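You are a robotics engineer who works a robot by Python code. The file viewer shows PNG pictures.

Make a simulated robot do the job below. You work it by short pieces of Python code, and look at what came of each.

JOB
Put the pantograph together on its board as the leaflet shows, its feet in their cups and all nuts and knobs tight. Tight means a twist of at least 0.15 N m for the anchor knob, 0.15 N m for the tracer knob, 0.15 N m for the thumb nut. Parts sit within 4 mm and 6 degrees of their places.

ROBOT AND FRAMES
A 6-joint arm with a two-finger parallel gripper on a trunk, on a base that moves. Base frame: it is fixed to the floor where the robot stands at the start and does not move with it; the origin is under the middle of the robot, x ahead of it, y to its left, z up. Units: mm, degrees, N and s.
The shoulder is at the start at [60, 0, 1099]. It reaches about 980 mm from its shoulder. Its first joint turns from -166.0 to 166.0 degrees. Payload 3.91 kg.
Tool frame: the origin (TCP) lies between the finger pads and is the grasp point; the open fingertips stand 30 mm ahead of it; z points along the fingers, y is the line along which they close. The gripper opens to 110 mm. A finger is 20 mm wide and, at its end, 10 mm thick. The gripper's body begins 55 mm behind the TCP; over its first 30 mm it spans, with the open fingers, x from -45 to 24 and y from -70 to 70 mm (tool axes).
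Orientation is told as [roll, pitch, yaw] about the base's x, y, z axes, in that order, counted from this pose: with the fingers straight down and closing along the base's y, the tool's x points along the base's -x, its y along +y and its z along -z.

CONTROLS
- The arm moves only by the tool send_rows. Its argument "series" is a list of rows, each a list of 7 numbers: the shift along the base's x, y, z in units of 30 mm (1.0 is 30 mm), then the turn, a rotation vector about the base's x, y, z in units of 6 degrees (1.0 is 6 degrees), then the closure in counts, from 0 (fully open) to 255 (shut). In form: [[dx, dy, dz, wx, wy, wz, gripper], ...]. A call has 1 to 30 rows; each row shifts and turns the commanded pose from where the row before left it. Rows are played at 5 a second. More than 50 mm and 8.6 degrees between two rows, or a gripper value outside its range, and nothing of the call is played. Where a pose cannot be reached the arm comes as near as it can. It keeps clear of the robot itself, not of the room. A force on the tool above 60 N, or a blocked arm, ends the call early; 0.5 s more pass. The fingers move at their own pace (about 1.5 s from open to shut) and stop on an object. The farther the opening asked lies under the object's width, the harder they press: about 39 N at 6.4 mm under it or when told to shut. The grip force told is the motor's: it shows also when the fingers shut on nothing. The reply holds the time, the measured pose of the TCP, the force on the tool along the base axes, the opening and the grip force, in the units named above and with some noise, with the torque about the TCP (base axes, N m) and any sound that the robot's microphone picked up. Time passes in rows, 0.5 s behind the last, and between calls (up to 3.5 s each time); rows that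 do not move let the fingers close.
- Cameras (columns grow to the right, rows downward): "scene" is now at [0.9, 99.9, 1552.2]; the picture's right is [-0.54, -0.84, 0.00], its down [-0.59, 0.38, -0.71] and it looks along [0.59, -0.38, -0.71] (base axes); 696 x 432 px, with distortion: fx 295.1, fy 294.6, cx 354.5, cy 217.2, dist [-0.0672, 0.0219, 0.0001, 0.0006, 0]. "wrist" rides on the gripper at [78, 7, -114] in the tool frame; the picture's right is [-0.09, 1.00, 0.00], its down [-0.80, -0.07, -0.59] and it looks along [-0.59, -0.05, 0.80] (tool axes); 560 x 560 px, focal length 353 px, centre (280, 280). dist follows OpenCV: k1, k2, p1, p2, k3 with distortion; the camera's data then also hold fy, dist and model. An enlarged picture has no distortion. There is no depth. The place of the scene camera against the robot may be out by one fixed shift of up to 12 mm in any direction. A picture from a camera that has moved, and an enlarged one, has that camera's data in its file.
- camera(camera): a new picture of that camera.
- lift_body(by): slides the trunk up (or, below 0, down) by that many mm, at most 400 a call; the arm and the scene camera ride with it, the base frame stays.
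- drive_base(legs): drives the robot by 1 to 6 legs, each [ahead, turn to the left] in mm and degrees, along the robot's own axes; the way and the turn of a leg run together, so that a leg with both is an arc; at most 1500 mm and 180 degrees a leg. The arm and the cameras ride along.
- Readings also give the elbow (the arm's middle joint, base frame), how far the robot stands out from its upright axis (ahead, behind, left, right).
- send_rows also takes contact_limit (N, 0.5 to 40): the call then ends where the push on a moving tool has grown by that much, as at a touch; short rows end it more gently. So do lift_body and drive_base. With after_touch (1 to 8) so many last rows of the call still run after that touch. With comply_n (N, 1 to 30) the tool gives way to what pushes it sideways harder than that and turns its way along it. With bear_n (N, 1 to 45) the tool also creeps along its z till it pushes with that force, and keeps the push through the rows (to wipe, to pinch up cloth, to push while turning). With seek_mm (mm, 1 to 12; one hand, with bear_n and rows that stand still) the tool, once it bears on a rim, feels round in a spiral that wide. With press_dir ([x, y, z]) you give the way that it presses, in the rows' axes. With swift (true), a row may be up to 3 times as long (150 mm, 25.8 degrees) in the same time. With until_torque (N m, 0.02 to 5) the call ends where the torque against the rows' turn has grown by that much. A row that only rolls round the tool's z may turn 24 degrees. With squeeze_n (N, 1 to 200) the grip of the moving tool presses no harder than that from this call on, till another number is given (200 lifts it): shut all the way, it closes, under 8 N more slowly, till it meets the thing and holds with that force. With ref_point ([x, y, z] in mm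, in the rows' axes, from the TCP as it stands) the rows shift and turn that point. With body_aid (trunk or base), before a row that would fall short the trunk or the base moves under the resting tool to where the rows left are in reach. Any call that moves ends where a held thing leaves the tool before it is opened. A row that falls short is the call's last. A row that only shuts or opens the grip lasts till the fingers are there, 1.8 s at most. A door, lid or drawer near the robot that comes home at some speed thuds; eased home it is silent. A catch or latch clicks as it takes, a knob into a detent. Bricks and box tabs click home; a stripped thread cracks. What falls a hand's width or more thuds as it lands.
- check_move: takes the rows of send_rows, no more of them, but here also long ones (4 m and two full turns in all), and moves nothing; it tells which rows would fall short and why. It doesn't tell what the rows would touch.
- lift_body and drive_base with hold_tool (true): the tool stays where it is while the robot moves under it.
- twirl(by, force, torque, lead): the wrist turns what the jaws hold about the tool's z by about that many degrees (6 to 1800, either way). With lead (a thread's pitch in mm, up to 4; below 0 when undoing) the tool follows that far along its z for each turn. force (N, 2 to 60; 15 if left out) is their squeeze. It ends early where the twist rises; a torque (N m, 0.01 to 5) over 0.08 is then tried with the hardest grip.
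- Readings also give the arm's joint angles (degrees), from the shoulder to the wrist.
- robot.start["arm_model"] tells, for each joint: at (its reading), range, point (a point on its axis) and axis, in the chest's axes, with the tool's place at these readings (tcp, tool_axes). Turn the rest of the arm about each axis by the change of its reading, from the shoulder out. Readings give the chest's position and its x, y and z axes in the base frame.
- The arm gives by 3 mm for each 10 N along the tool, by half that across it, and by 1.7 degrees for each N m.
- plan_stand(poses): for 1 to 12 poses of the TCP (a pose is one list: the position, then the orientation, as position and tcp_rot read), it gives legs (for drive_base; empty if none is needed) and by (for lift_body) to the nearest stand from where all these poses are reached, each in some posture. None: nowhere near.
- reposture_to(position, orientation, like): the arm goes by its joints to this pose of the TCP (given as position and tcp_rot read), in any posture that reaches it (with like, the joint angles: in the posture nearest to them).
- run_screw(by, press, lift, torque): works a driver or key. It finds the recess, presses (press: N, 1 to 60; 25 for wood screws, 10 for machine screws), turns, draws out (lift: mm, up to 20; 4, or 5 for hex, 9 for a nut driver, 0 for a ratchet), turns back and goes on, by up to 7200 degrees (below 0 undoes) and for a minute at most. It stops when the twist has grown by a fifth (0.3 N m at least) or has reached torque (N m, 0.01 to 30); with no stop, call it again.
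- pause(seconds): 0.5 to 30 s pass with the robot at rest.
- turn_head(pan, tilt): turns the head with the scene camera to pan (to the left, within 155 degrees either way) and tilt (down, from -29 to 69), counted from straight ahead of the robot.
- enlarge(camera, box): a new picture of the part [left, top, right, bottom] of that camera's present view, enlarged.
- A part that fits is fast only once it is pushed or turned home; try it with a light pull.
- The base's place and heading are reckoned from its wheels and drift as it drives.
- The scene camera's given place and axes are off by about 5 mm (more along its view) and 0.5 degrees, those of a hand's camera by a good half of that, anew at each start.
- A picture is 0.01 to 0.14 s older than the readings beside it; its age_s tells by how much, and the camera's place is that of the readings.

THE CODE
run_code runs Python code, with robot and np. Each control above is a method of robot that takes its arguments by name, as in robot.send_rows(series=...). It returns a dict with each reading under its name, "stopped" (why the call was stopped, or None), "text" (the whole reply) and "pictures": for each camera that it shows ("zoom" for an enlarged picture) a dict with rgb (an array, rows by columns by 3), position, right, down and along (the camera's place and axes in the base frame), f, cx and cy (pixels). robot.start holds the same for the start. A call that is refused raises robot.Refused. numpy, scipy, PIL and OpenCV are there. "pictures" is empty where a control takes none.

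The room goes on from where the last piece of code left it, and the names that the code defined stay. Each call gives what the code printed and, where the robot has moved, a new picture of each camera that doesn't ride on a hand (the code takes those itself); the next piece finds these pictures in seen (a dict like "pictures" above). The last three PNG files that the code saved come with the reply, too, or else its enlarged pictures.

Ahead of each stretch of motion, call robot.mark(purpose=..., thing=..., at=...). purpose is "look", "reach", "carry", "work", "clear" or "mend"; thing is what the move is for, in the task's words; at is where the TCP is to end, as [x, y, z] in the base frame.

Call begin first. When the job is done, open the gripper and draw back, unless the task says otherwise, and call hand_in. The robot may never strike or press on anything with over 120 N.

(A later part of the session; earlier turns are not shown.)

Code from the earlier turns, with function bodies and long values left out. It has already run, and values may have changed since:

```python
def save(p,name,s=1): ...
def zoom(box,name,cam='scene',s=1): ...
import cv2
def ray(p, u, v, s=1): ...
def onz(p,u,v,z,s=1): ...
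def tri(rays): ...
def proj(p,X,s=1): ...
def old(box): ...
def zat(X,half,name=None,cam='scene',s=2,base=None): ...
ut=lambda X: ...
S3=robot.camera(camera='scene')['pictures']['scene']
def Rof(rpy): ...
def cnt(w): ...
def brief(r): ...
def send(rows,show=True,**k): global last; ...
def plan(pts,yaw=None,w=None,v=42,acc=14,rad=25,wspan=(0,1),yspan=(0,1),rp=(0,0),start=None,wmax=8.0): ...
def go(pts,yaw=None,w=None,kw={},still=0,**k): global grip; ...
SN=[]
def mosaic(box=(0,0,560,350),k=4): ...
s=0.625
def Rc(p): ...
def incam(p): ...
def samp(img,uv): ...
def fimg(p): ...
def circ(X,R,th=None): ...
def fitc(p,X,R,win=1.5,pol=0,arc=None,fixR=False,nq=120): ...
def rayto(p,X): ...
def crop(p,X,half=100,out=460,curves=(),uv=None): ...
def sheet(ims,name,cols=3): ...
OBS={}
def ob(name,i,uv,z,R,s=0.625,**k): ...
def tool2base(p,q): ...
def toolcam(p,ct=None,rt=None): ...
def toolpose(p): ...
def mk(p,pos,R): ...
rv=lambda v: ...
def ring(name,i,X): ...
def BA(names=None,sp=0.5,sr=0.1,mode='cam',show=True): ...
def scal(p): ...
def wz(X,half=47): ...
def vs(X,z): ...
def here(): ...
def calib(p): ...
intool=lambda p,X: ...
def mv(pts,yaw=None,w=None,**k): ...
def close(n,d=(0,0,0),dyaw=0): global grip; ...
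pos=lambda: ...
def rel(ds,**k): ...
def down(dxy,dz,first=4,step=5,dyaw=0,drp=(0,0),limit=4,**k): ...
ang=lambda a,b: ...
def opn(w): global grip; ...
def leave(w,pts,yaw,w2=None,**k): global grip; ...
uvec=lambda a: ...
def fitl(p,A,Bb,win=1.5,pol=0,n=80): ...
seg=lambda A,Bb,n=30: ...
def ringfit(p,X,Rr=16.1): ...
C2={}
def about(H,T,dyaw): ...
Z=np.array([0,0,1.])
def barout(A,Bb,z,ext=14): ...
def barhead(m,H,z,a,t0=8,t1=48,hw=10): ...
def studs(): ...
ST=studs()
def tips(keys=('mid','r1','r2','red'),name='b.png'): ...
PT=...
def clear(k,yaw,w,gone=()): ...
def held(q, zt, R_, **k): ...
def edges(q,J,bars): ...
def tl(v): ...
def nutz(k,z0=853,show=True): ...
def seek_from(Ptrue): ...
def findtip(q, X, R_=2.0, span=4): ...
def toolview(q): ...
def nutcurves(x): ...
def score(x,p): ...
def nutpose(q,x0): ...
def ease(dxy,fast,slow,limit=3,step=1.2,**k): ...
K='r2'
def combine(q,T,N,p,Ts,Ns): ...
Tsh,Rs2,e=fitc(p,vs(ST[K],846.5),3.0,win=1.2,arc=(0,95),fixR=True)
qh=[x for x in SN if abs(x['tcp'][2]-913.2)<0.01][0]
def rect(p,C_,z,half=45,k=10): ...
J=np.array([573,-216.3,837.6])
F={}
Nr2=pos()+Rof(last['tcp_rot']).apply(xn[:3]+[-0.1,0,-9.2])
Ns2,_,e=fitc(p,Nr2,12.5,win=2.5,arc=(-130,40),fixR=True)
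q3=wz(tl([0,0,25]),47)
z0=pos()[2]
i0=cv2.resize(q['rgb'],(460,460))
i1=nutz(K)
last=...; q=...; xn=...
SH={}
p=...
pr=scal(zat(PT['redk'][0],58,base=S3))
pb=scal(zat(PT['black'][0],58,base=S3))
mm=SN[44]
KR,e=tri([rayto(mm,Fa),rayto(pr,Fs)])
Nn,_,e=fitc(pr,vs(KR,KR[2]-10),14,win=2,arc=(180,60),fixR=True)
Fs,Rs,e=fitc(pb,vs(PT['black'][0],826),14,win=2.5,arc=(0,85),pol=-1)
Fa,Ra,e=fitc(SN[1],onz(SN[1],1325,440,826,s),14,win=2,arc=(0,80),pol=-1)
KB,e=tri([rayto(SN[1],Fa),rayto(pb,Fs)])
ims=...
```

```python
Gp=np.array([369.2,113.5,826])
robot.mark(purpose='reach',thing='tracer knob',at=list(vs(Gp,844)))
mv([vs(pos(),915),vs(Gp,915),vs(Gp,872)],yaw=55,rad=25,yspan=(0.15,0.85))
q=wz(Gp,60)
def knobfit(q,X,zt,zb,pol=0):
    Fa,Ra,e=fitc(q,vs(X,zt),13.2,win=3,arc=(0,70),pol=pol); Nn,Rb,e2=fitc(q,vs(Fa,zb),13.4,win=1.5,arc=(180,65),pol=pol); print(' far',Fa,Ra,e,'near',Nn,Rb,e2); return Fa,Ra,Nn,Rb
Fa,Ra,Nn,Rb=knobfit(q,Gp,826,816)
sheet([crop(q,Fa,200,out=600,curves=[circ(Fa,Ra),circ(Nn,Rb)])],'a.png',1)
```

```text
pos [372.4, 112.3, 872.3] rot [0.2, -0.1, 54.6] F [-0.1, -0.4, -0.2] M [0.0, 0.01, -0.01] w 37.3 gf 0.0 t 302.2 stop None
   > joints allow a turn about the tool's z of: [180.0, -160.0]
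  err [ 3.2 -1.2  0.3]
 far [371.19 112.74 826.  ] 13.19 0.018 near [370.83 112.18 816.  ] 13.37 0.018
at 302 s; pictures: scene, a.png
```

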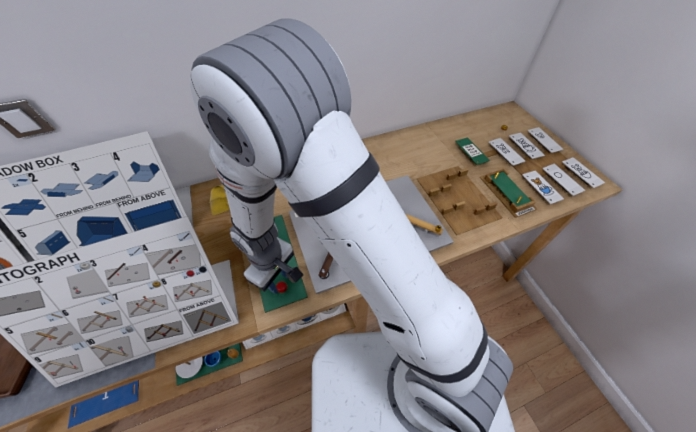

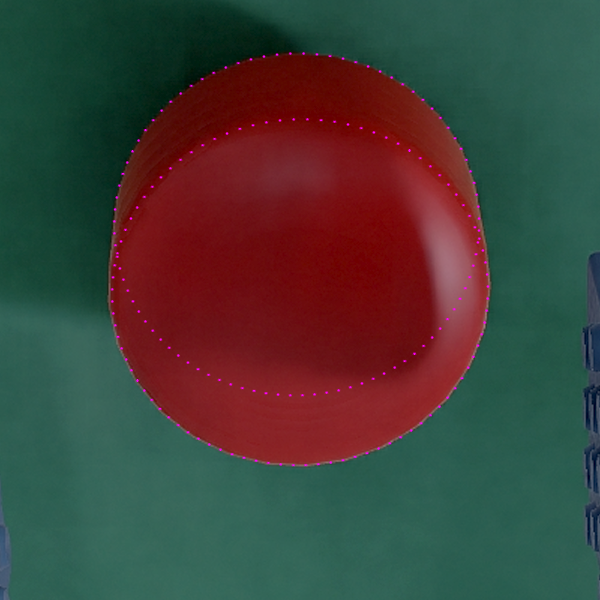

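```python
X=np.array([371.05,112.5,826])
mv([vs(X,862),vs(X,845)],yaw=55,v=16,acc=8)
close(35)
assert 22<last['width']<29
K='red'
robot.mark(purpose='carry',thing='tracer knob',at=list(vs(ST[K],880)))
st=seek_from(vs(Gp,845))
Tg=SH[K][0]
mv([vs(st['position'],905),vs(Tg,920)+[-10,35,0],vs(Tg,910)],yaw=40,rad=25,yspan=(0.2,1.0),v=36,acc=12,start=st)
qh=q=wz(vs(ST[K],856),70); save(q,'a.png',1.5)
tq=toolview(q); Fa,Ra,Nn,Rb=knobfit(tq,[0,0,0],-19,-30.4)
p=scal(zat(vs(ST[K],860),58,base=S3)); sheet([crop(p,vs(ST[K],860),90,out=600)],'b.png',1)
```

```text
pos [369.7, 114.0, 845.9] rot [0.0, 0.4, 55.2] F [0.1, 0.1, 0.8] M [-0.01, -0.02, 0.04] w 37.3 gf 0.1 t 303.3 stop None
   > joints allow a turn about the tool's z of: [180.0, -160.0]
  err [-1.35  1.5   0.9 ]
pos [369.6, 113.9, 846.4] rot [-0.4, 0.2, 55.3] F [-0.4, 1.6, -0.2] M [0.0, 0.0, -0.02] w 25.7 gf 34.6 t 304.3 stop None
   > mean force: [-0.16, 0.19, -0.06]
   > joints allow a turn about the tool's z of: [180.0, -160.0]
pos [446.4, -161.0, 910.1] rot [-0.2, 0.1, 40.0] F [-0.4, -0.1, 0.0] M [0.02, 0.0, 0.01] w 25.7 gf 34.2 t 307.4 stop None
   > joints allow a turn about the tool's z of: [200.0, -140.0]
  err [-2.2   1.58  0.1 ]
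 far [ -0.03   0.16 -19.  ] 13.02 0.05 near [ -0.05   0.15 -30.4 ] 13.39 0.024
at 307 s; pictures: scene, a.png, b.png
```

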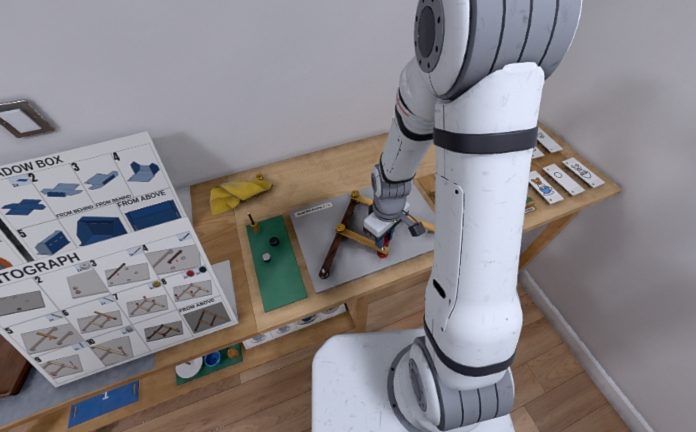

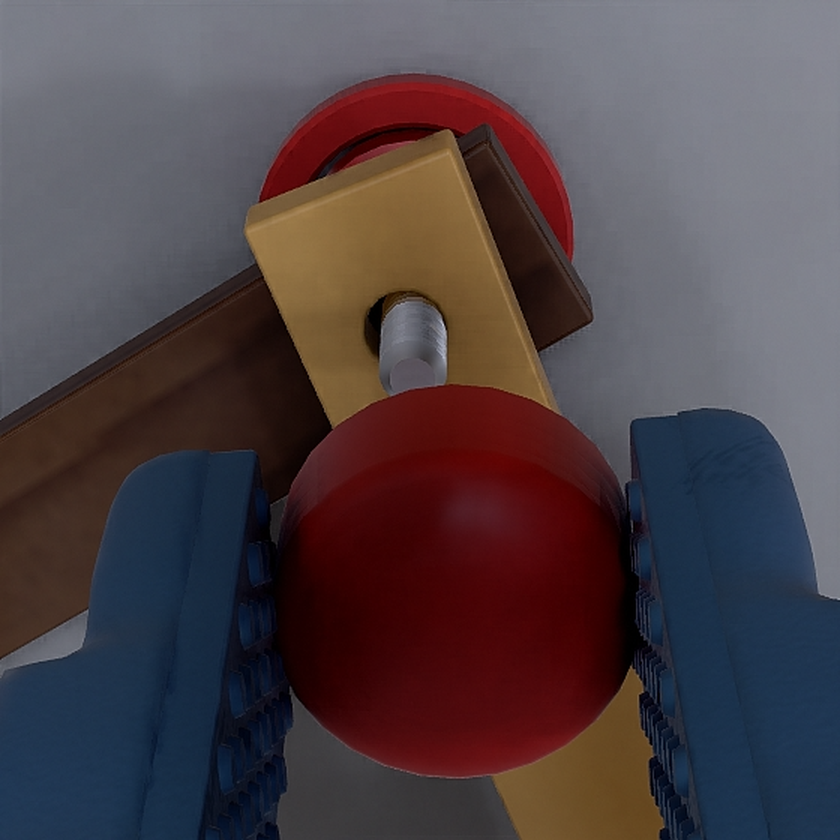

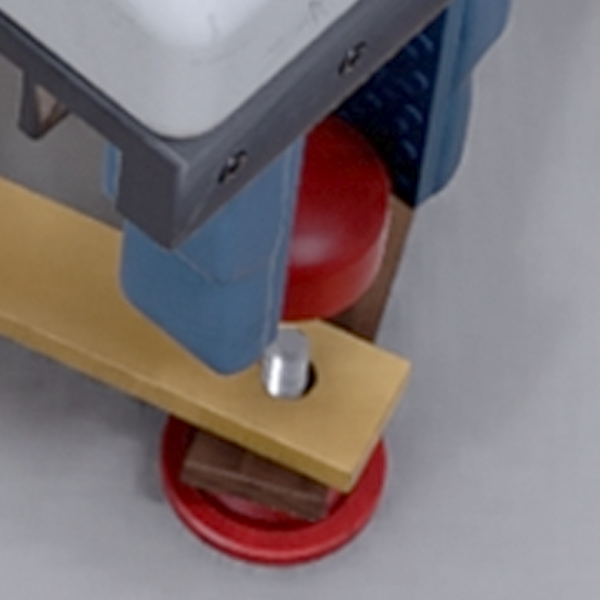

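```python
KB_l=np.array([-0.05,0.15,-30.4])
lw=lambda v:pos()+Rof(last['tcp_rot']).apply(v)
T,Rt,e=fitc(q,onz(q,413,381,847.5,1.5),2.0,win=0.35,arc=(180,90),fixR=True); print('tip',T,Rt,e)
def redfeat(q,J):
    a=56.55; J=vs(J,837.6); o=[]
    for A_,B_ in [(J+10*uvec(a+90)-11*uvec(a),J+10*uvec(a+90)-5*uvec(a)),(J-10*uvec(a+90)-11*uvec(a),J-10*uvec(a+90)-5*uvec(a)),(vs(J,832)-13*uvec(a)-8*uvec(a+90),vs(J,832)-13*uvec(a)+8*uvec(a+90))]:
        l=fitl(q,A_,B_,win=1.5,n=30); o.append((l[0]+l[1])/2)
    c=((o[0]+o[1])/2@uvec(a+90))*uvec(a+90)+(o[2]@uvec(a)+13)*uvec(a)
    Xr,Rr,e=fitc(q,vs(J,812.6),16.1,win=1.5,arc=(180,60),pol=-1); print(' bar',c,round((o[0]-o[1])@uvec(a+90),2),'ring',Xr,Rr,e); return c,Xr
c0,r0=redfeat(q,T)
Ns,_,e=fitc(p,lw(KB_l),13.4,win=2.5,arc=(-135,42),fixR=True); print('scene knob',Ns,e)
Tt=combine(q,T,lw(KB_l),p,SH[K][0]+[0,0,1],Ns)
d=(Tt+T)/2-lw(KB_l); assert np.linalg.norm(d[:2])<6
rel([[d[0],d[1],-10],[d[0],d[1],-20]],yaw=40,v=10,acc=6)
q=wz(tl([12,0,42]),70); c1,r1=redfeat(q,T)
T1=T+vs((c1-c0+r1-r0)/2,0)
p=scal(zat(vs(ST[K],850),58,base=S3)); Ns,_,e=fitc(p,lw(KB_l),13.4,win=2.5,arc=(-135,42),fixR=True); print('scene knob',Ns,e)
Tt=combine(q,T1,lw(KB_l),p,SH[K][0]+[0,0,1],Ns)
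sheet([cv2.resize(q['rgb'],(460,460)),crop(p,vs(ST[K],850),70,curves=[circ(Ns,13.4)[::2]])],'a.png',2)
```

```text
tip [ 448.49 -163.89  847.5 ] 2.0 0.018
 bar [ 448.67 -164.1     0.  ] 20.61 ring [ 447.64 -164.65  812.6 ] 15.26 0.067
scene knob [ 446.49 -161.66  879.7 ] 0.142
 combined z [843.32] res px [0.83 1.44] offset [  3.71  -1.86 -36.38] wrist only [  2.2   -2.86 -32.2 ] scene only [  2.11  -0.92 -32.2 ]
pos [450.5, -163.1, 889.9] rot [0.3, -0.2, 39.9] F [0.5, 0.1, 0.5] M [0.02, -0.02, 0.01] w 25.7 gf 34.7 t 308.5 stop None
   > joints allow a turn about the tool's z of: [210.0, -130.0]
  err [ 1.14  0.26 -0.2 ]
 bar [ 448.38 -164.37    0.  ] 20.6 ring [ 448.15 -163.68  812.6 ] 15.06 0.066
scene knob [ 449.79 -161.16  859.5 ] 0.117
 combined z [849.19] res px [0.21 0.46] offset [ -2.4   -1.21 -10.31] wrist only [ -1.74  -0.72 -12.  ] scene only [ -1.19  -1.42 -12.  ]
at 309 s; pictures: scene, a.png
```

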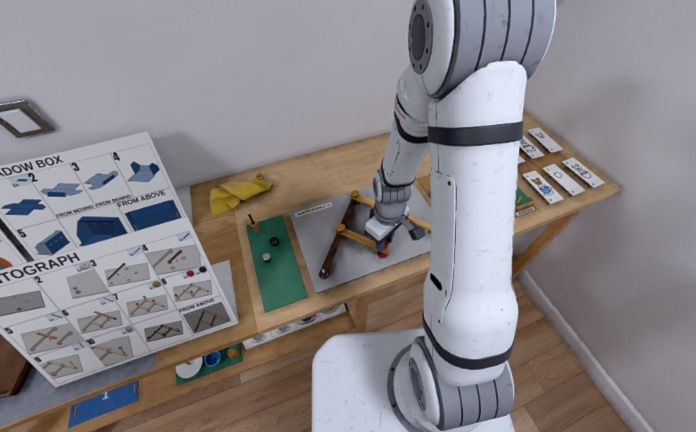

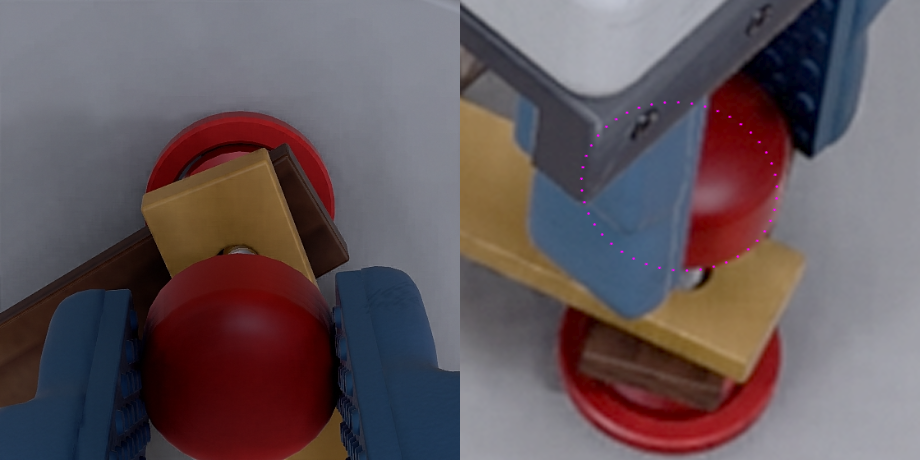

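```python
def chroma(p,f):
    q=dict(p); I=cv2.GaussianBlur(p['rgb'].astype(np.float32),(0,0),0.7); v=f(I[...,0],I[...,1],I[...,2]); q['_f']=np.repeat(v[...,None],3,2); return q
redness=lambda r,g,b:np.clip(r-2*g,0,None)
ims=[]; out=[]
for qq in (qh,q):
    Xr,Rr,e=fitc(chroma(qq,lambda r,g,b:g),vs(T,813),16.1,win=2,arc=(180,75),pol=-1); 
    Xr,Rr,e=fitc(chroma(qq,lambda r,g,b:g),Xr,16.1,win=1,arc=(180,75),pol=-1); print('ring',Xr,Rr,e)
    a=56.55; J=vs(T,837.6); l=fitl(qq,J-10.5*uvec(a+90)-11*uvec(a),J-10.5*uvec(a+90)-3*uvec(a),win=1.5,n=30); print(' edge',((l[0]+l[1])/2-T)@uvec(a+90))
    ims.append(crop(qq,vs(T,828),150,curves=[circ(Xr,Rr),seg(l[0],l[1],8),circ(vs(T,837),3)])); out.append(Xr)
pc=chroma(p,lambda r,g,b:(r-g)/(r+g+10)*200)
Ns,_,e=fitc(pc,lw(KB_l),13.4,win=2.5,arc=(-135,42),fixR=True,pol=1); print('scene low rim',Ns,e)
Nf,_,e=fitc(pc,Ns+[0,0,11.4],13.15,win=2,arc=(-55,35),fixR=True,pol=1); print('scene top rim',Nf,e)
ims.append(crop(p,vs(ST[K],858),50,curves=[circ(Ns,13.4)[::2],circ(Nf,13.15)[::2]]))
sheet(ims,'a.png'); T1=T+vs(out[1]-out[0],0); print(T1-lw(KB_l),SH[K][0]-Ns,SH[K][0]-Nf)
```

```text
ring [ 447.98 -164.48  813.  ] 15.72 0.034
 edge -10.57502569098016
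ring [ 448.56 -163.32  813.  ] 15.71 0.043
 edge -10.479119998479597
scene low rim [ 449.97 -161.36  859.5 ] 0.158
scene top rim [ 449.64 -162.7   870.9 ] 0.123
[ -1.27   0.1  -12.  ] [ -1.37  -1.22 -13.  ] [ -1.04   0.12 -24.4 ]
at 309 s; pictures: a.png
```

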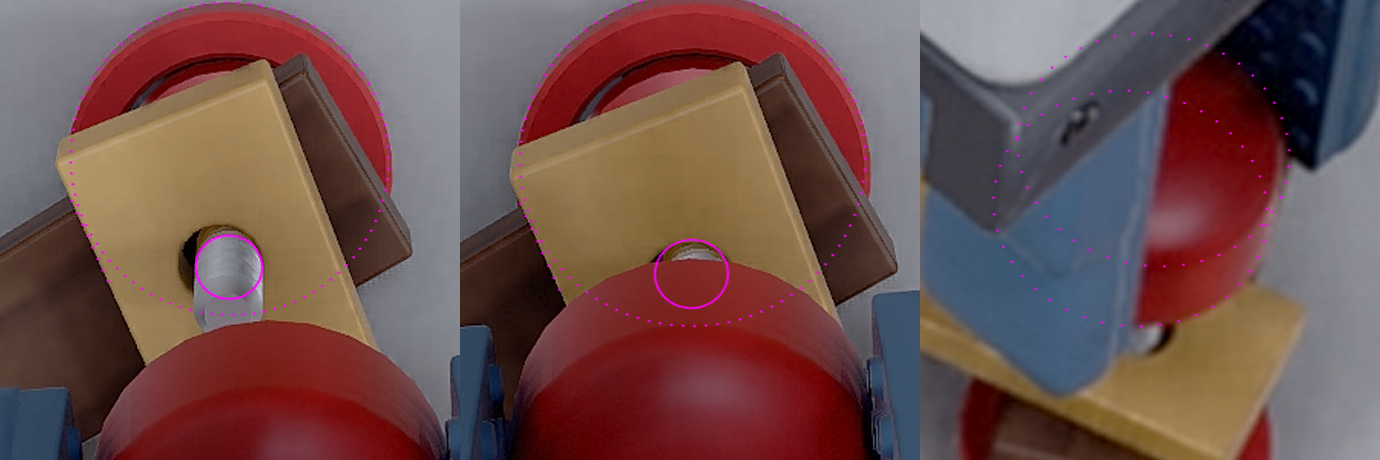

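```python
z0=pos()[2]
ease((-1.2,0.3),1,14,limit=4)
q=wz(tl([10,0,35]),70); tq=toolview(q); knobfit(tq,[0,0,0],-19,-30.4)
p=scal(zat(vs(ST[K],850),58,base=S3)); print('went down',z0-pos()[2])
sheet([cv2.resize(q['rgb'],(460,460)),crop(p,vs(ST[K],845),70)],'a.png',2)
```

```text
pos [449.3, -164.1, 881.4] rot [0.2, -0.1, 39.9] F [-0.3, 0.2, -0.9] M [-0.1, -0.09, -0.01] w 25.6 gf 34.3 t 310.8 stop stopped in row 9: the force on the tool changed by as much as was asked; the commanded pose now lies on the row's line, as far along as the tool got
   > joints allow a turn about the tool's z of: [210.0, -130.0]
   > stopped in row 9: the force on the tool changed by as much as was asked; the commanded pose now lies on the row's line, as far along as the tool got
 far [ -0.06   0.16 -19.  ] 13.02 0.049 near [ -0.04   0.15 -30.4 ] 13.43 0.023
went down 8.5
at 311 s; pictures: scene, a.png
```

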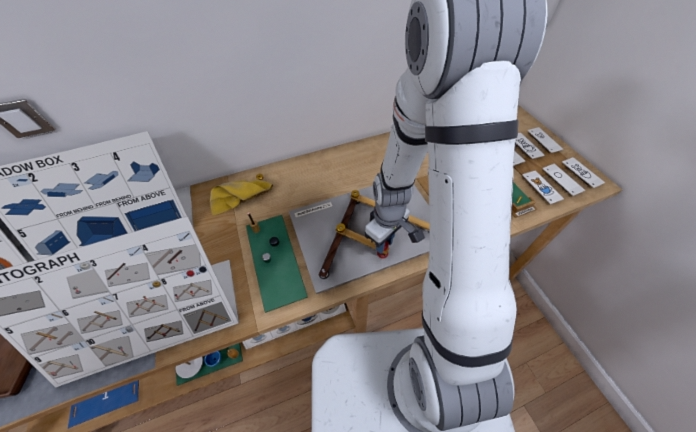

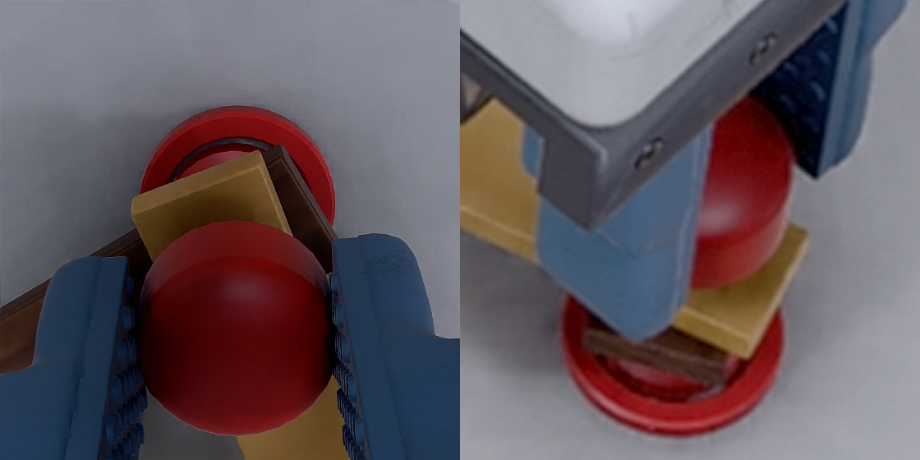

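```python
robot.mark(purpose='work',thing='tracer knob',at=list(pos()-[0,0,3]))
last=robot.twirl(by=1600,force=15,torque=0.24,lead=1.0); brief(last); grip=cnt(last['width'])
q=wz(tl([8,0,33]),70); knobfit(toolview(q),[0,0,0],-19,-30.4)
p=scal(zat(vs(ST[K],850),58,base=S3))
sheet([cv2.resize(q['rgb'],(460,460)),crop(p,vs(ST[K],835),70)],'a.png',2)
```

```text
pos [449.0, -162.4, 880.7] rot [0.6, 0.4, 52.5] F [-0.1, 0.4, 0.3] M [0.02, 0.04, 0.0] w 40.6 gf 0.0 t 361.1 stop the twist at the wrist rose to the torque asked for
   > mean force: [-0.17, 0.26, 0.15]
   > fingers rolled: 1121.0
   > strokes: 9
   > stopped: the twist at the wrist rose to the torque asked for
 far [ -1.63   0.21 -19.  ] 12.72 0.027 near [ -1.79   0.18 -30.4 ] 13.22 0.022
at 361 s; pictures: scene, a.png
```

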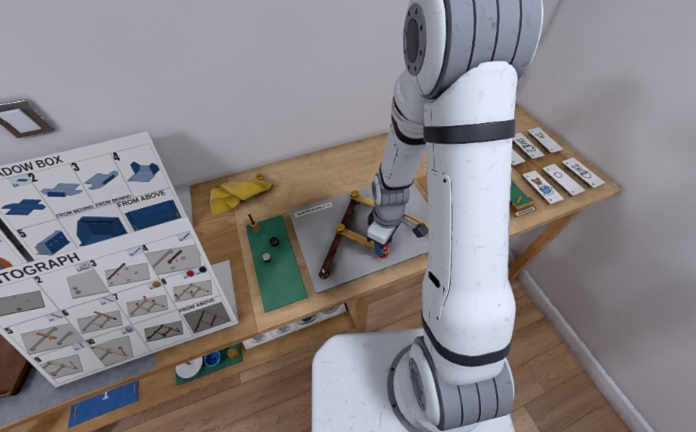

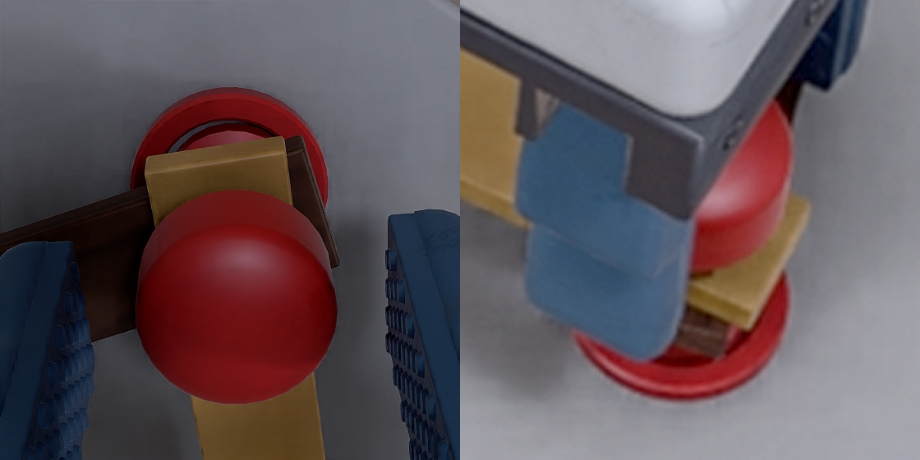

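```python
Gp=vs(KB,826)
robot.mark(purpose='reach',thing='anchor knob',at=list(vs(Gp,844)))
mv([vs(pos(),925),vs(Gp,920),vs(Gp,872)],yaw=45,w=37,rad=25,yspan=(0.2,0.85),wspan=(0.3,1))
q=wz(Gp,60); i0=q
Fa,Ra,Nn,Rb=knobfit(chroma(q,lambda r,g,b:(g-r)/(g+r+6)*200),Gp,826,814.6,pol=-1)
p=scal(zat(vs(ST['anchor'],835),58,base=S3))
SH['anchor2']=fitc(p,vs(ST['anchor'],841.5),3.0,win=1.2,arc=(0,95),fixR=True); print(SH['anchor2'],fitc(p,vs(ST['anchor'],832.5),3,win=2,pol=1,arc=(180,80),fixR=True))
sheet([crop(q,Fa,200,curves=[circ(Fa,Ra),circ(Nn,Rb)]),crop(p,vs(ST['anchor'],830),60)],'a.png',2)
```

```text
pos [513.4, 142.0, 870.9] rot [0.3, 0.0, 45.4] F [-0.6, 0.4, -0.5] M [0.02, 0.0, 0.01] w 37.4 gf 0.1 t 364.0 stop None
   > joints allow a turn about the tool's z of: [180.0, -160.0]
  err [ 1.05 -1.38 -1.1 ]
 far [513.14 143.33 826.  ] 13.31 0.019 near [513.24 143.4  814.6 ] 13.52 0.052
(array([398.93,   3.62, 841.5 ]), 3.0, 0.045) (array([398.67,   3.57, 832.5 ]), 3.0, 0.084)
at 364 s; pictures: scene, a.png
```

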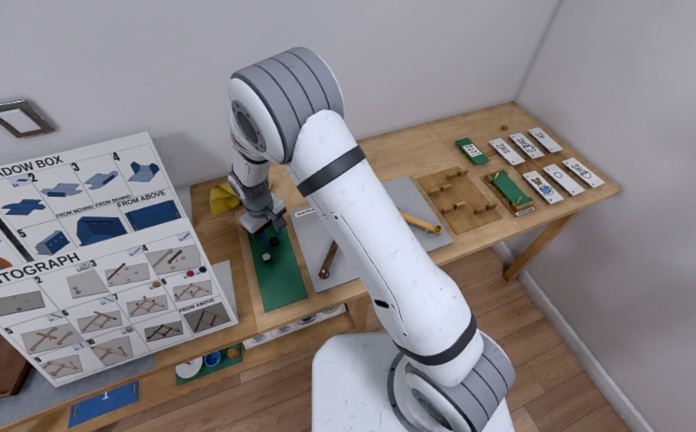

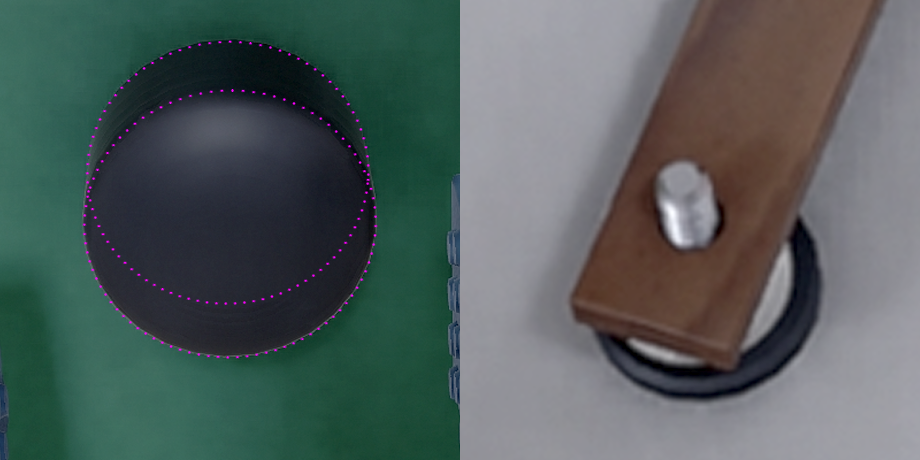

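```python
X=np.array([512.95,143.15,826])
mv([vs(X,862),vs(X,845.3)],yaw=45,v=16,acc=8)
close(35)
assert 22<last['width']<29
K='anchor'
robot.mark(purpose='carry',thing='anchor knob',at=list(vs(ST[K],875)))
st=seek_from(vs(Gp,845))
Tg=np.array([399.1,3.3,842.5])
mv([vs(st['position'],905),vs(Tg,915)+[18,22,0],vs(Tg,905)],yaw=55,rad=25,yspan=(0.3,1.0),v=30,acc=12,start=st)
qh=q=wz(vs(ST[K],850),70); save(q,'a.png',1.5)
tq=toolview(q); Fa,Ra,Nn,Rb=knobfit(tq,[0,0,0],-19,-30.4)
p=scal(zat(vs(ST[K],855),58,base=S3)); sheet([crop(p,vs(ST[K],855),90,out=600)],'b.png',1)
```

```text
pos [513.5, 144.6, 845.5] rot [-0.5, 0.1, 45.0] F [0.1, -0.1, 0.2] M [0.0, -0.02, 0.01] w 37.4 gf 0.2 t 365.0 stop None
   > joints allow a turn about the tool's z of: [170.0, -160.0]
  err [0.55 1.45 0.2 ]
pos [513.8, 144.8, 846.0] rot [-0.5, 0.1, 45.0] F [0.5, 0.0, 0.5] M [-0.04, -0.02, -0.01] w 26.0 gf 33.8 t 366.1 stop None
   > mean force: [-0.28, 0.01, 0.21]
   > joints allow a turn about the tool's z of: [170.0, -160.0]
pos [397.7, 2.0, 905.0] rot [0.1, 0.0, 54.9] F [0.8, -0.4, -0.8] M [0.02, -0.01, 0.05] w 26.0 gf 34.4 t 368.6 stop None
   > joints allow a turn about the tool's z of: [190.0, -150.0]
  err [-1.4 -1.3  0. ]
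 far [ -1.25   0.07 -19.  ] 13.23 0.027 near [ -1.43   0.08 -30.4 ] 13.49 0.022
at 369 s; pictures: scene, a.png, b.png
```

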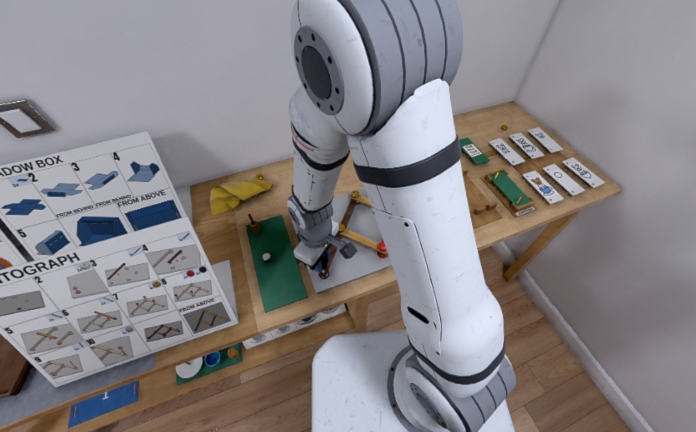

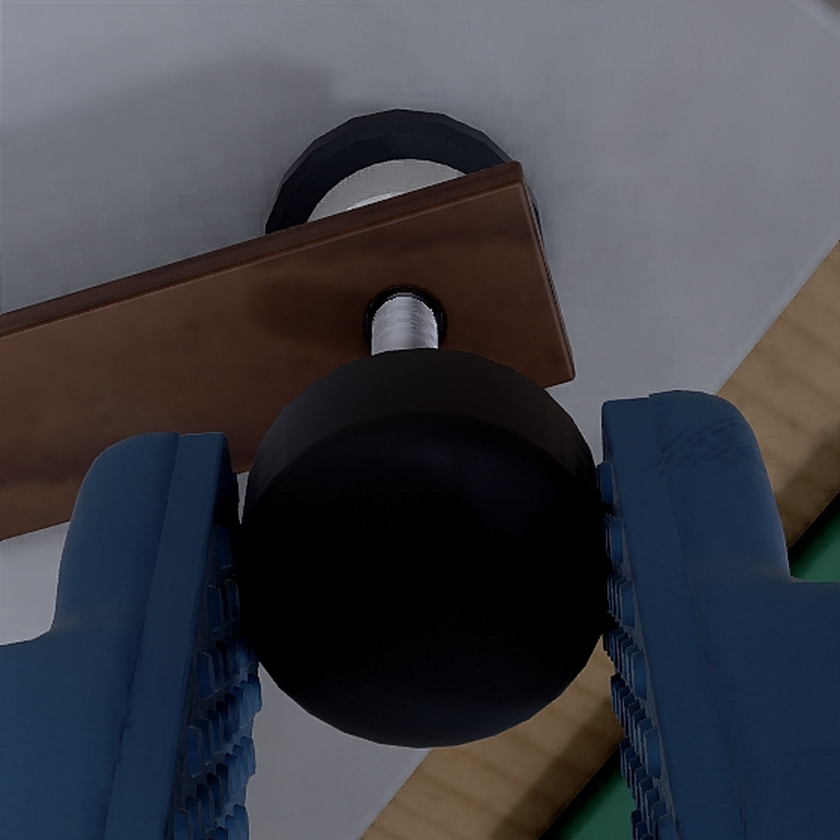

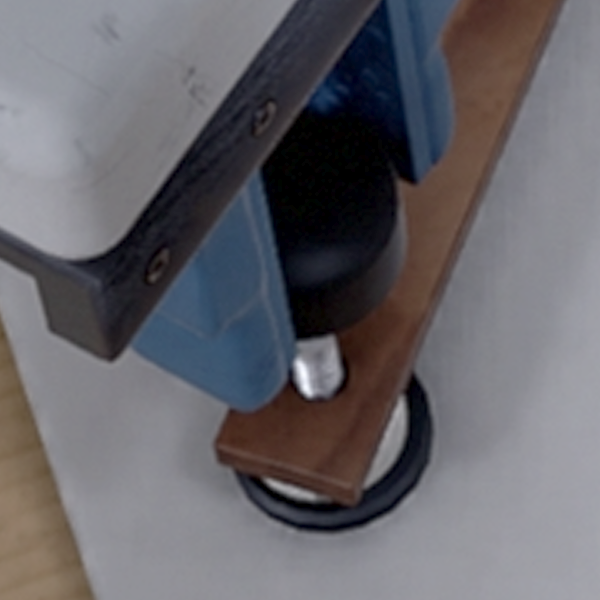

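```python
KB_l=np.array([-1.6,0.08,-30.0])
def ancfeat(q):
    Xr,Rr,e=fitc(q,[399.1,3.3,813.2],13.8,win=3,arc=(172,48),pol=-1,fixR=True)
    Xs,Rs,e2=fitc(q,vs(Xr,817.2),11.0,win=1.2,arc=(180,30),pol=1,fixR=True); print(' base',Xr,e,'spacer',Xs,e2); return Xr,Xs
def sknob(p):
    pc=chroma(p,lambda r,g,b:(r-b))
    Ns,_,e=fitc(pc,lw(KB_l),13.5,win=2.5,arc=(-140,50),fixR=True,pol=-1); print(' scene knob',Ns,e); return Ns
b0,s0=ancfeat(q)
Sb,Rs,e=fitc(q,onz(q,405,323,832,1.5),3.0,win=0.8,pol=1,arc=[(100,12),(-100,12),(180,30)],fixR=True); print('stud',Sb,e)
Ns=sknob(p); SA=(SH['anchor'][0]+SH['anchor2'][0])/2
print(b0-lw(KB_l),Sb-lw(KB_l),SA-Ns)
u_=uvec(55); v_=uvec(145)
T=b0+v_*((Sb-b0)@v_); d=T-lw(KB_l); assert np.linalg.norm(d[:2])<6
ims=[crop(q,vs(T,822),170,curves=[circ(b0,13.8),circ(Sb,3)])]
rel([[d[0],d[1],-10],[d[0],d[1],-20]],yaw=55,v=10,acc=6)
q=wz(tl([12,0,42]),70); b1,s1=ancfeat(q); T1=T+(b1-b0+s1-s0)/2
p=scal(zat(vs(ST[K],850),58,base=S3)); Ns=sknob(p)
print('wrist',T1-lw(KB_l),'scene',SA-Ns)
sheet(ims+[crop(q,vs(T,822),170,curves=[circ(b1,13.8)]),crop(p,vs(ST[K],850),70,curves=[circ(Ns,13.5)[::2]])],'a.png',3)
```

```text
base [399.33   1.98 813.2 ] 0.05 spacer [399.4    2.74 817.2 ] 0.019
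stud [399.47   2.13 832.  ] 0.057
 scene knob [396.43   2.13 875.  ] 0.098
[  2.65   1.21 -61.8 ] [  2.8    1.36 -43.  ] [  2.52   1.6  -33.5 ]
pos [403.0, 6.2, 886.7] rot [-0.3, -0.2, 54.8] F [-0.4, -0.7, -0.2] M [0.0, -0.01, -0.05] w 26.0 gf 34.5 t 369.8 stop None
   > joints allow a turn about the tool's z of: [190.0, -150.0]
  err [2.62 3.01 1.7 ]
 base [400.45   2.82 813.2 ] 0.045 spacer [400.56   3.59 817.2 ] 0.018
 scene knob [400.4    5.55 856.69] 0.058
wrist [ -1.71  -2.12 -43.49] scene [ -1.45  -1.82 -15.19]
at 370 s; pictures: scene, a.png
```

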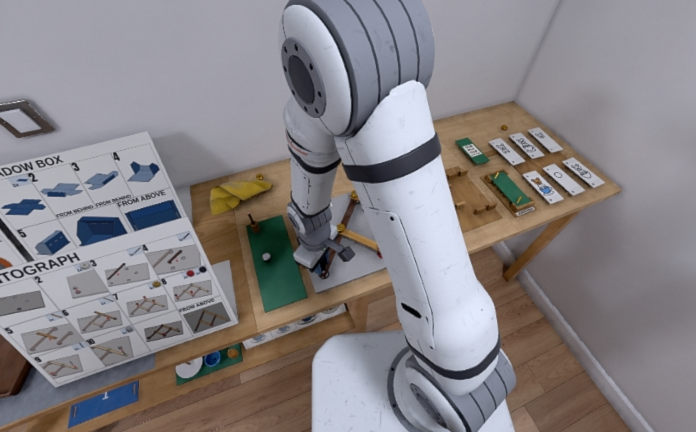

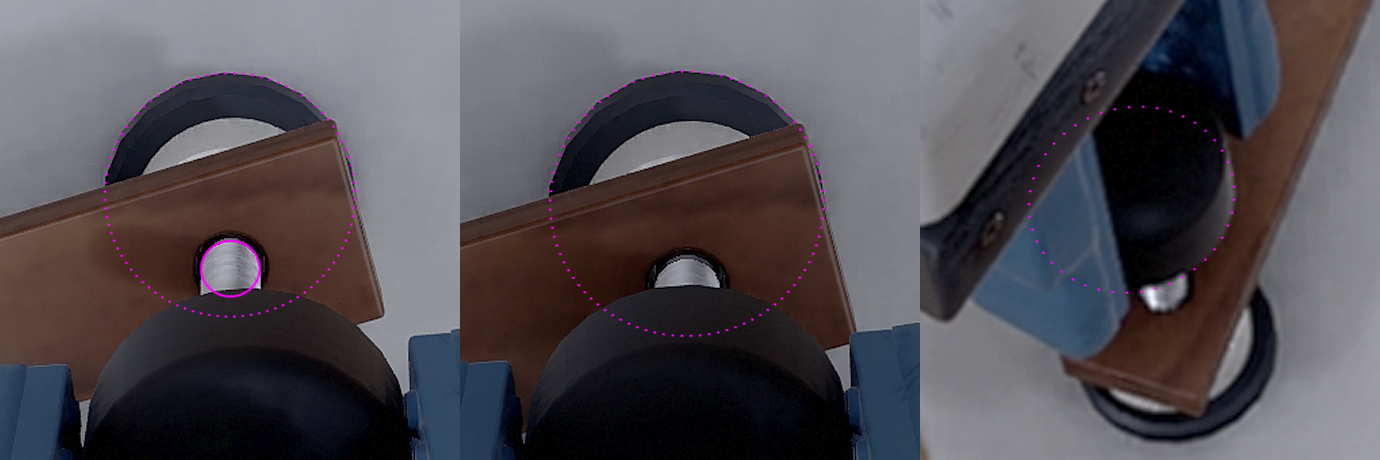

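```python
z0=pos()[2]
ease((-1.5,-1.85),1,15,limit=4)
q=wz(tl([10,0,35]),70); tq=toolview(q); knobfit(tq,[-1.3,0,0],-19,-30.4); b2,s2=ancfeat(q); T1=T+(b2-b0)
p=scal(zat(vs(ST[K],850),58,base=S3)); print('went down',z0-pos()[2]); Ns=sknob(p)
print('wrist',T1-lw(KB_l),'scene',SA-Ns)
sheet([cv2.resize(q['rgb'],(460,460)),crop(p,vs(ST[K],845),70)],'a.png',2)
```

```text
pos [401.3, 3.6, 874.0] rot [-0.3, -0.1, 54.8] F [-0.4, -1.8, -0.1] M [-0.01, 0.02, 0.0] w 26.0 gf 34.5 t 372.6 stop stopped in row 11: the force on the tool changed by as much as was asked; the commanded pose now lies on the row's line, as far along as the tool got
   > joints allow a turn about the tool's z of: [190.0, -150.0]
   > stopped in row 11: the force on the tool changed by as much as was asked; the commanded pose now lies on the row's line, as far along as the tool got
 far [ -1.48   0.08 -19.  ] 13.2 0.02 near [ -1.58   0.1  -30.4 ] 13.54 0.017
 base [400.18   1.93 813.2 ] 0.041 spacer [400.28   2.71 817.2 ] 0.019
went down 12.700000000000045
 scene knob [399.03   3.78 844.  ] 0.173
wrist [ -0.27  -0.38 -30.8 ] scene [-0.08 -0.05 -2.5 ]
at 373 s; pictures: scene, a.png
```

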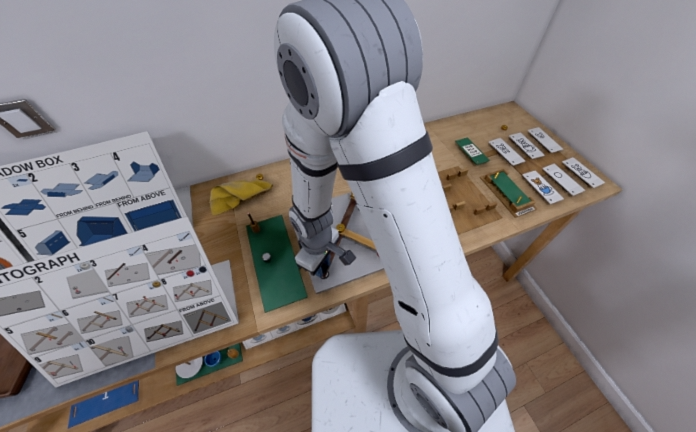

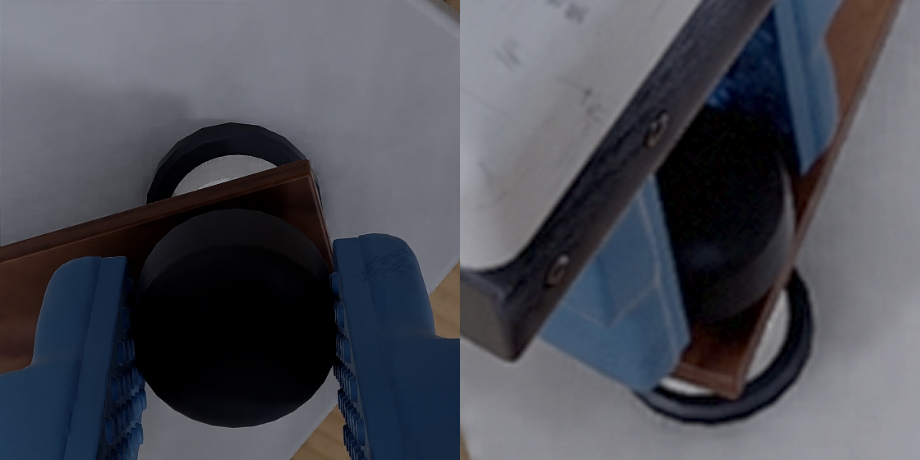

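```python
robot.mark(purpose='work',thing='anchor knob',at=list(pos()-[1,1.4,3]))
rows=opn(36); d=-1.75*uvec(55); send(rows+[[d[0]/30,d[1]/30,0,0,0,0,grip]])
q=wz(tl([10,0,35]),70); Fa,Ra,Nn,Rb=knobfit(toolview(q),[0,0,0],-19,-30.4)
if np.linalg.norm(Nn[:2])<1.0:
    last=robot.twirl(by=1700,force=15,torque=0.24,lead=1.0); brief(last); grip=cnt(last['width'])
    q=wz(tl([8,0,33]),70); knobfit(toolview(q),[0,0,0],-19,-30.4)
p=scal(zat(vs(ST[K],850),58,base=S3))
sheet([cv2.resize(q['rgb'],(460,460)),crop(p,vs(ST[K],835),70)],'a.png',2)
```

```text
pos [399.8, 2.7, 873.5] rot [-0.3, -0.1, 54.8] F [-0.4, 0.0, -0.6] M [0.02, 0.04, 0.01] w 35.8 gf 0.1 t 373.5 stop None
   > joints allow a turn about the tool's z of: [190.0, -150.0]
 far [  0.91   0.29 -19.  ] 13.21 0.025 near [  0.74   0.29 -30.4 ] 13.56 0.017
pos [399.9, 2.4, 869.1] rot [-0.6, -0.4, 84.6] F [-0.1, 0.0, 0.0] M [-0.01, 0.01, -0.02] w 41.4 gf 0.1 t 429.5 stop the twist at the wrist rose to the torque asked for
   > mean force: [-0.1, 0.0, 0.08]
   > fingers rolled: 1107.0
   > strokes: 10
   > stopped: the twist at the wrist rose to the torque asked for
 far [  0.79   0.1  -19.  ] 13.36 0.023 near [  0.36   0.19 -30.4 ] 13.56 0.057
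at 430 s; pictures: scene, a.png
```

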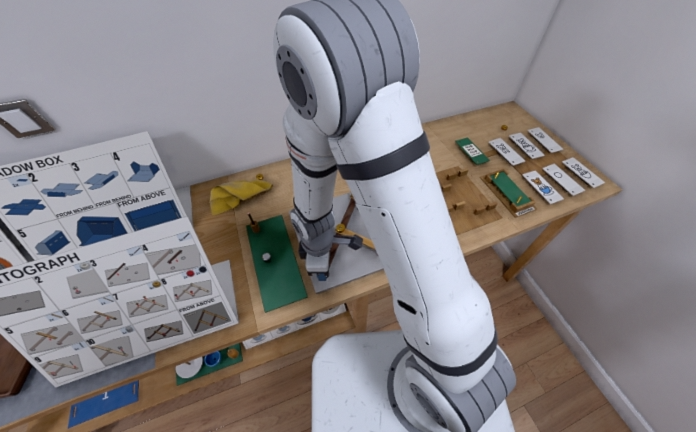

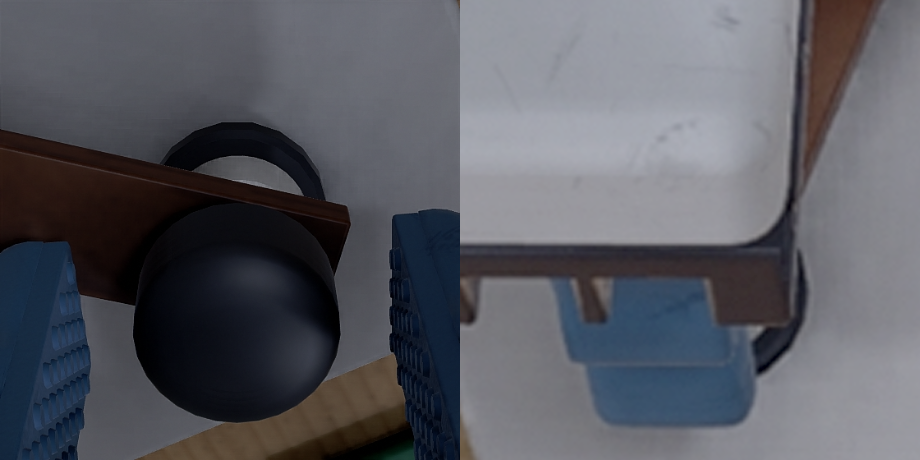

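```python
mm=SN[28]; vsx=[onz(mm,*uv,889.5,s) for uv in [(682,336),(711,352),(710,387),(680,404),(650,389),(651,354)]]
print([ang(vsx[j],vsx[j+3]) for j in range(3)])
Gp=np.array([568.2,203.8,889.5])
yw=np.mean([(ang(vsx[j],vsx[j+3])[1]-50)%60+50 for j in range(3)]); print('yaw',yw)
robot.mark(purpose='reach',thing='pencil',at=list(vs(Gp,896)))
mv([vs(pos(),925),vs(Gp,950)+[-20,-25,0],vs(Gp,932)],yaw=yw,w=24,rad=25,yspan=(0.2,0.85),wspan=(0.3,1))
q=wz(vs(Gp,875),60); save(q,'a.png',1.5)
p=scal(zat([498,-330,840],58,'b.png',base=S3)); PS=p
```

```text
[(6.82, -102.13), (7.32, -159.22), (6.86, 141.54)]
yaw 80.06333333333333
pos [568.1, 205.3, 931.0] rot [0.3, 0.4, 80.2] F [-0.2, -0.6, 0.0] M [-0.01, 0.02, 0.0] w 23.7 gf 0.0 t 432.1 stop None
   > joints allow a turn about the tool's z of: [210.0, -130.0]
  err [-0.1  1.5 -1. ]
at 432 s; pictures: scene, a.png, b.png
```

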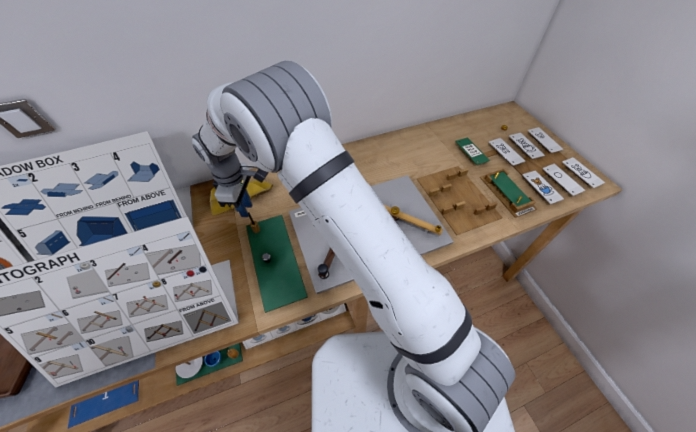

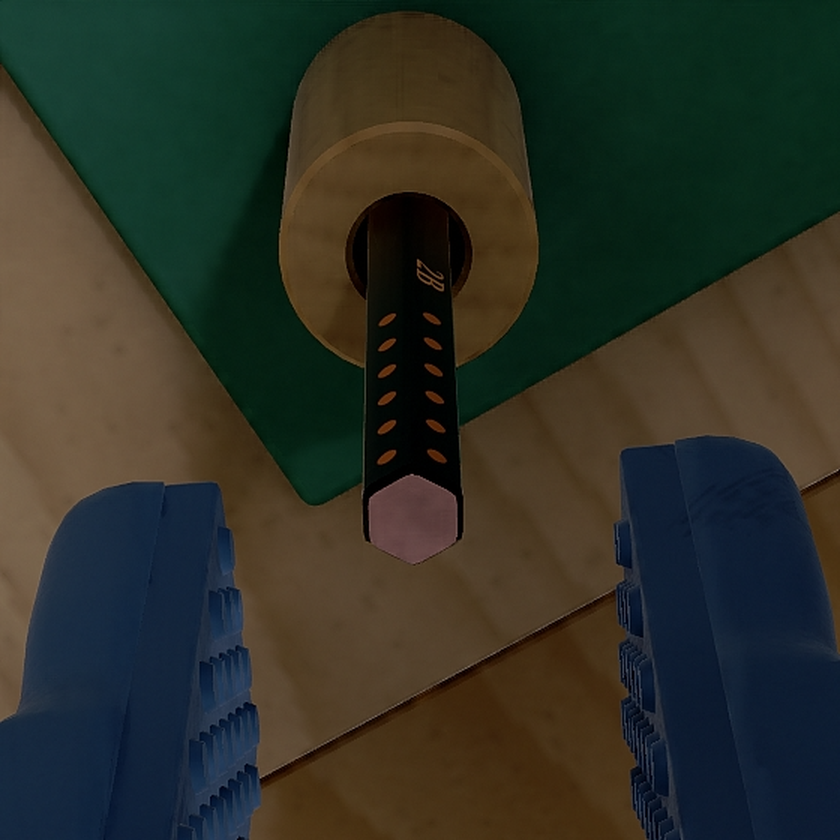

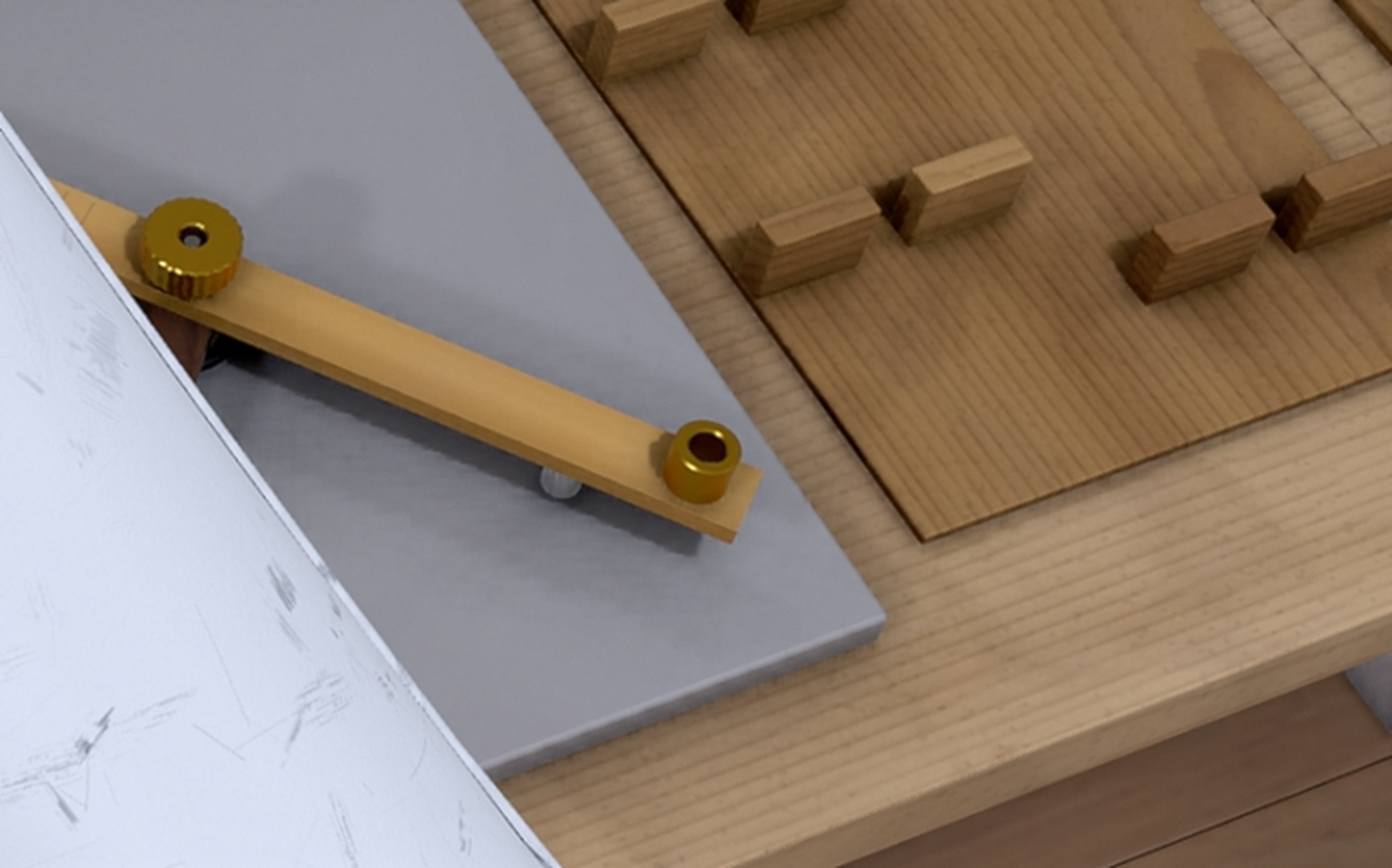

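```python
vs2=[onz(q,*uv,889.5,1.5) for uv in [(413,474),(456,495),(457,542),(414,565),(370,544),(370,497)]]; Pt=np.mean(vs2,0); print(Pt,[ang(vs2[j],vs2[j+3]) for j in range(3)],np.mean(vsx,0))
St,Rs,e=fitc(q,onz(q,409,252,839.5,1.5),5.5,win=0.6,pol=-1,arc=[(180,130)]); print(St,Rs,e)
print(tri([rayto(q,Pt),rayto(mm,np.mean(vsx,0))]), tri([rayto(q,St),ray(mm,*OBS['pst'][28][0])]))
Sb,Rb,e=fitc(PS,onz(PS,696,476,837.6,2),8,win=1.5,arc=(180,85)); print('sleeve base',Sb,Rb,e)
So,Ro,e=fitc(PS,onz(PS,707,447,850,2),8,win=1.5,arc=(0,85)); print('sleeve top',So,Ro,e)
Sh,Rh,e=fitc(PS,So,4.6,win=1,pol=-1); print('bore',Sh,Rh,e,tri([rayto(PS,Sh),(Sb,Z)]))
Nn,Rn_,e=fitc(PS,onz(PS,193,237,850.3,2),12.4,win=1.5,arc=(0,90)); print('r2 nut',Nn,Rn_,e,C2['r2'],ang(Nn,Sb))
```

```text
[568.83 204.43 889.5 ] [(6.83, 75.91), (6.95, 17.05), (6.88, -44.31)] [568.34 204.03 889.5 ]
[568.75 204.02 839.5 ] 5.39 0.012
(array([568.57, 204.17, 890.15]), [0.19, 0.19]) (array([568.53, 204.2 , 839.16]), [0.26, 0.26])
sleeve base [ 497.08 -328.93  837.6 ] 7.65 0.058
sleeve top [ 497.55 -329.15  850.  ] 7.89 0.042
bore [ 497.56 -329.18  850.  ] 4.37 0.054 (array([ 497.09, -328.91,  850.7 ]), [0.02, 0.02])
r2 nut [ 572.   -216.61  850.3 ] 12.57 0.074 [ 572.45 -217.1   814.5 ] (135.01, -123.7)
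at 432 s; pictures: none, as the robot has not moved
```

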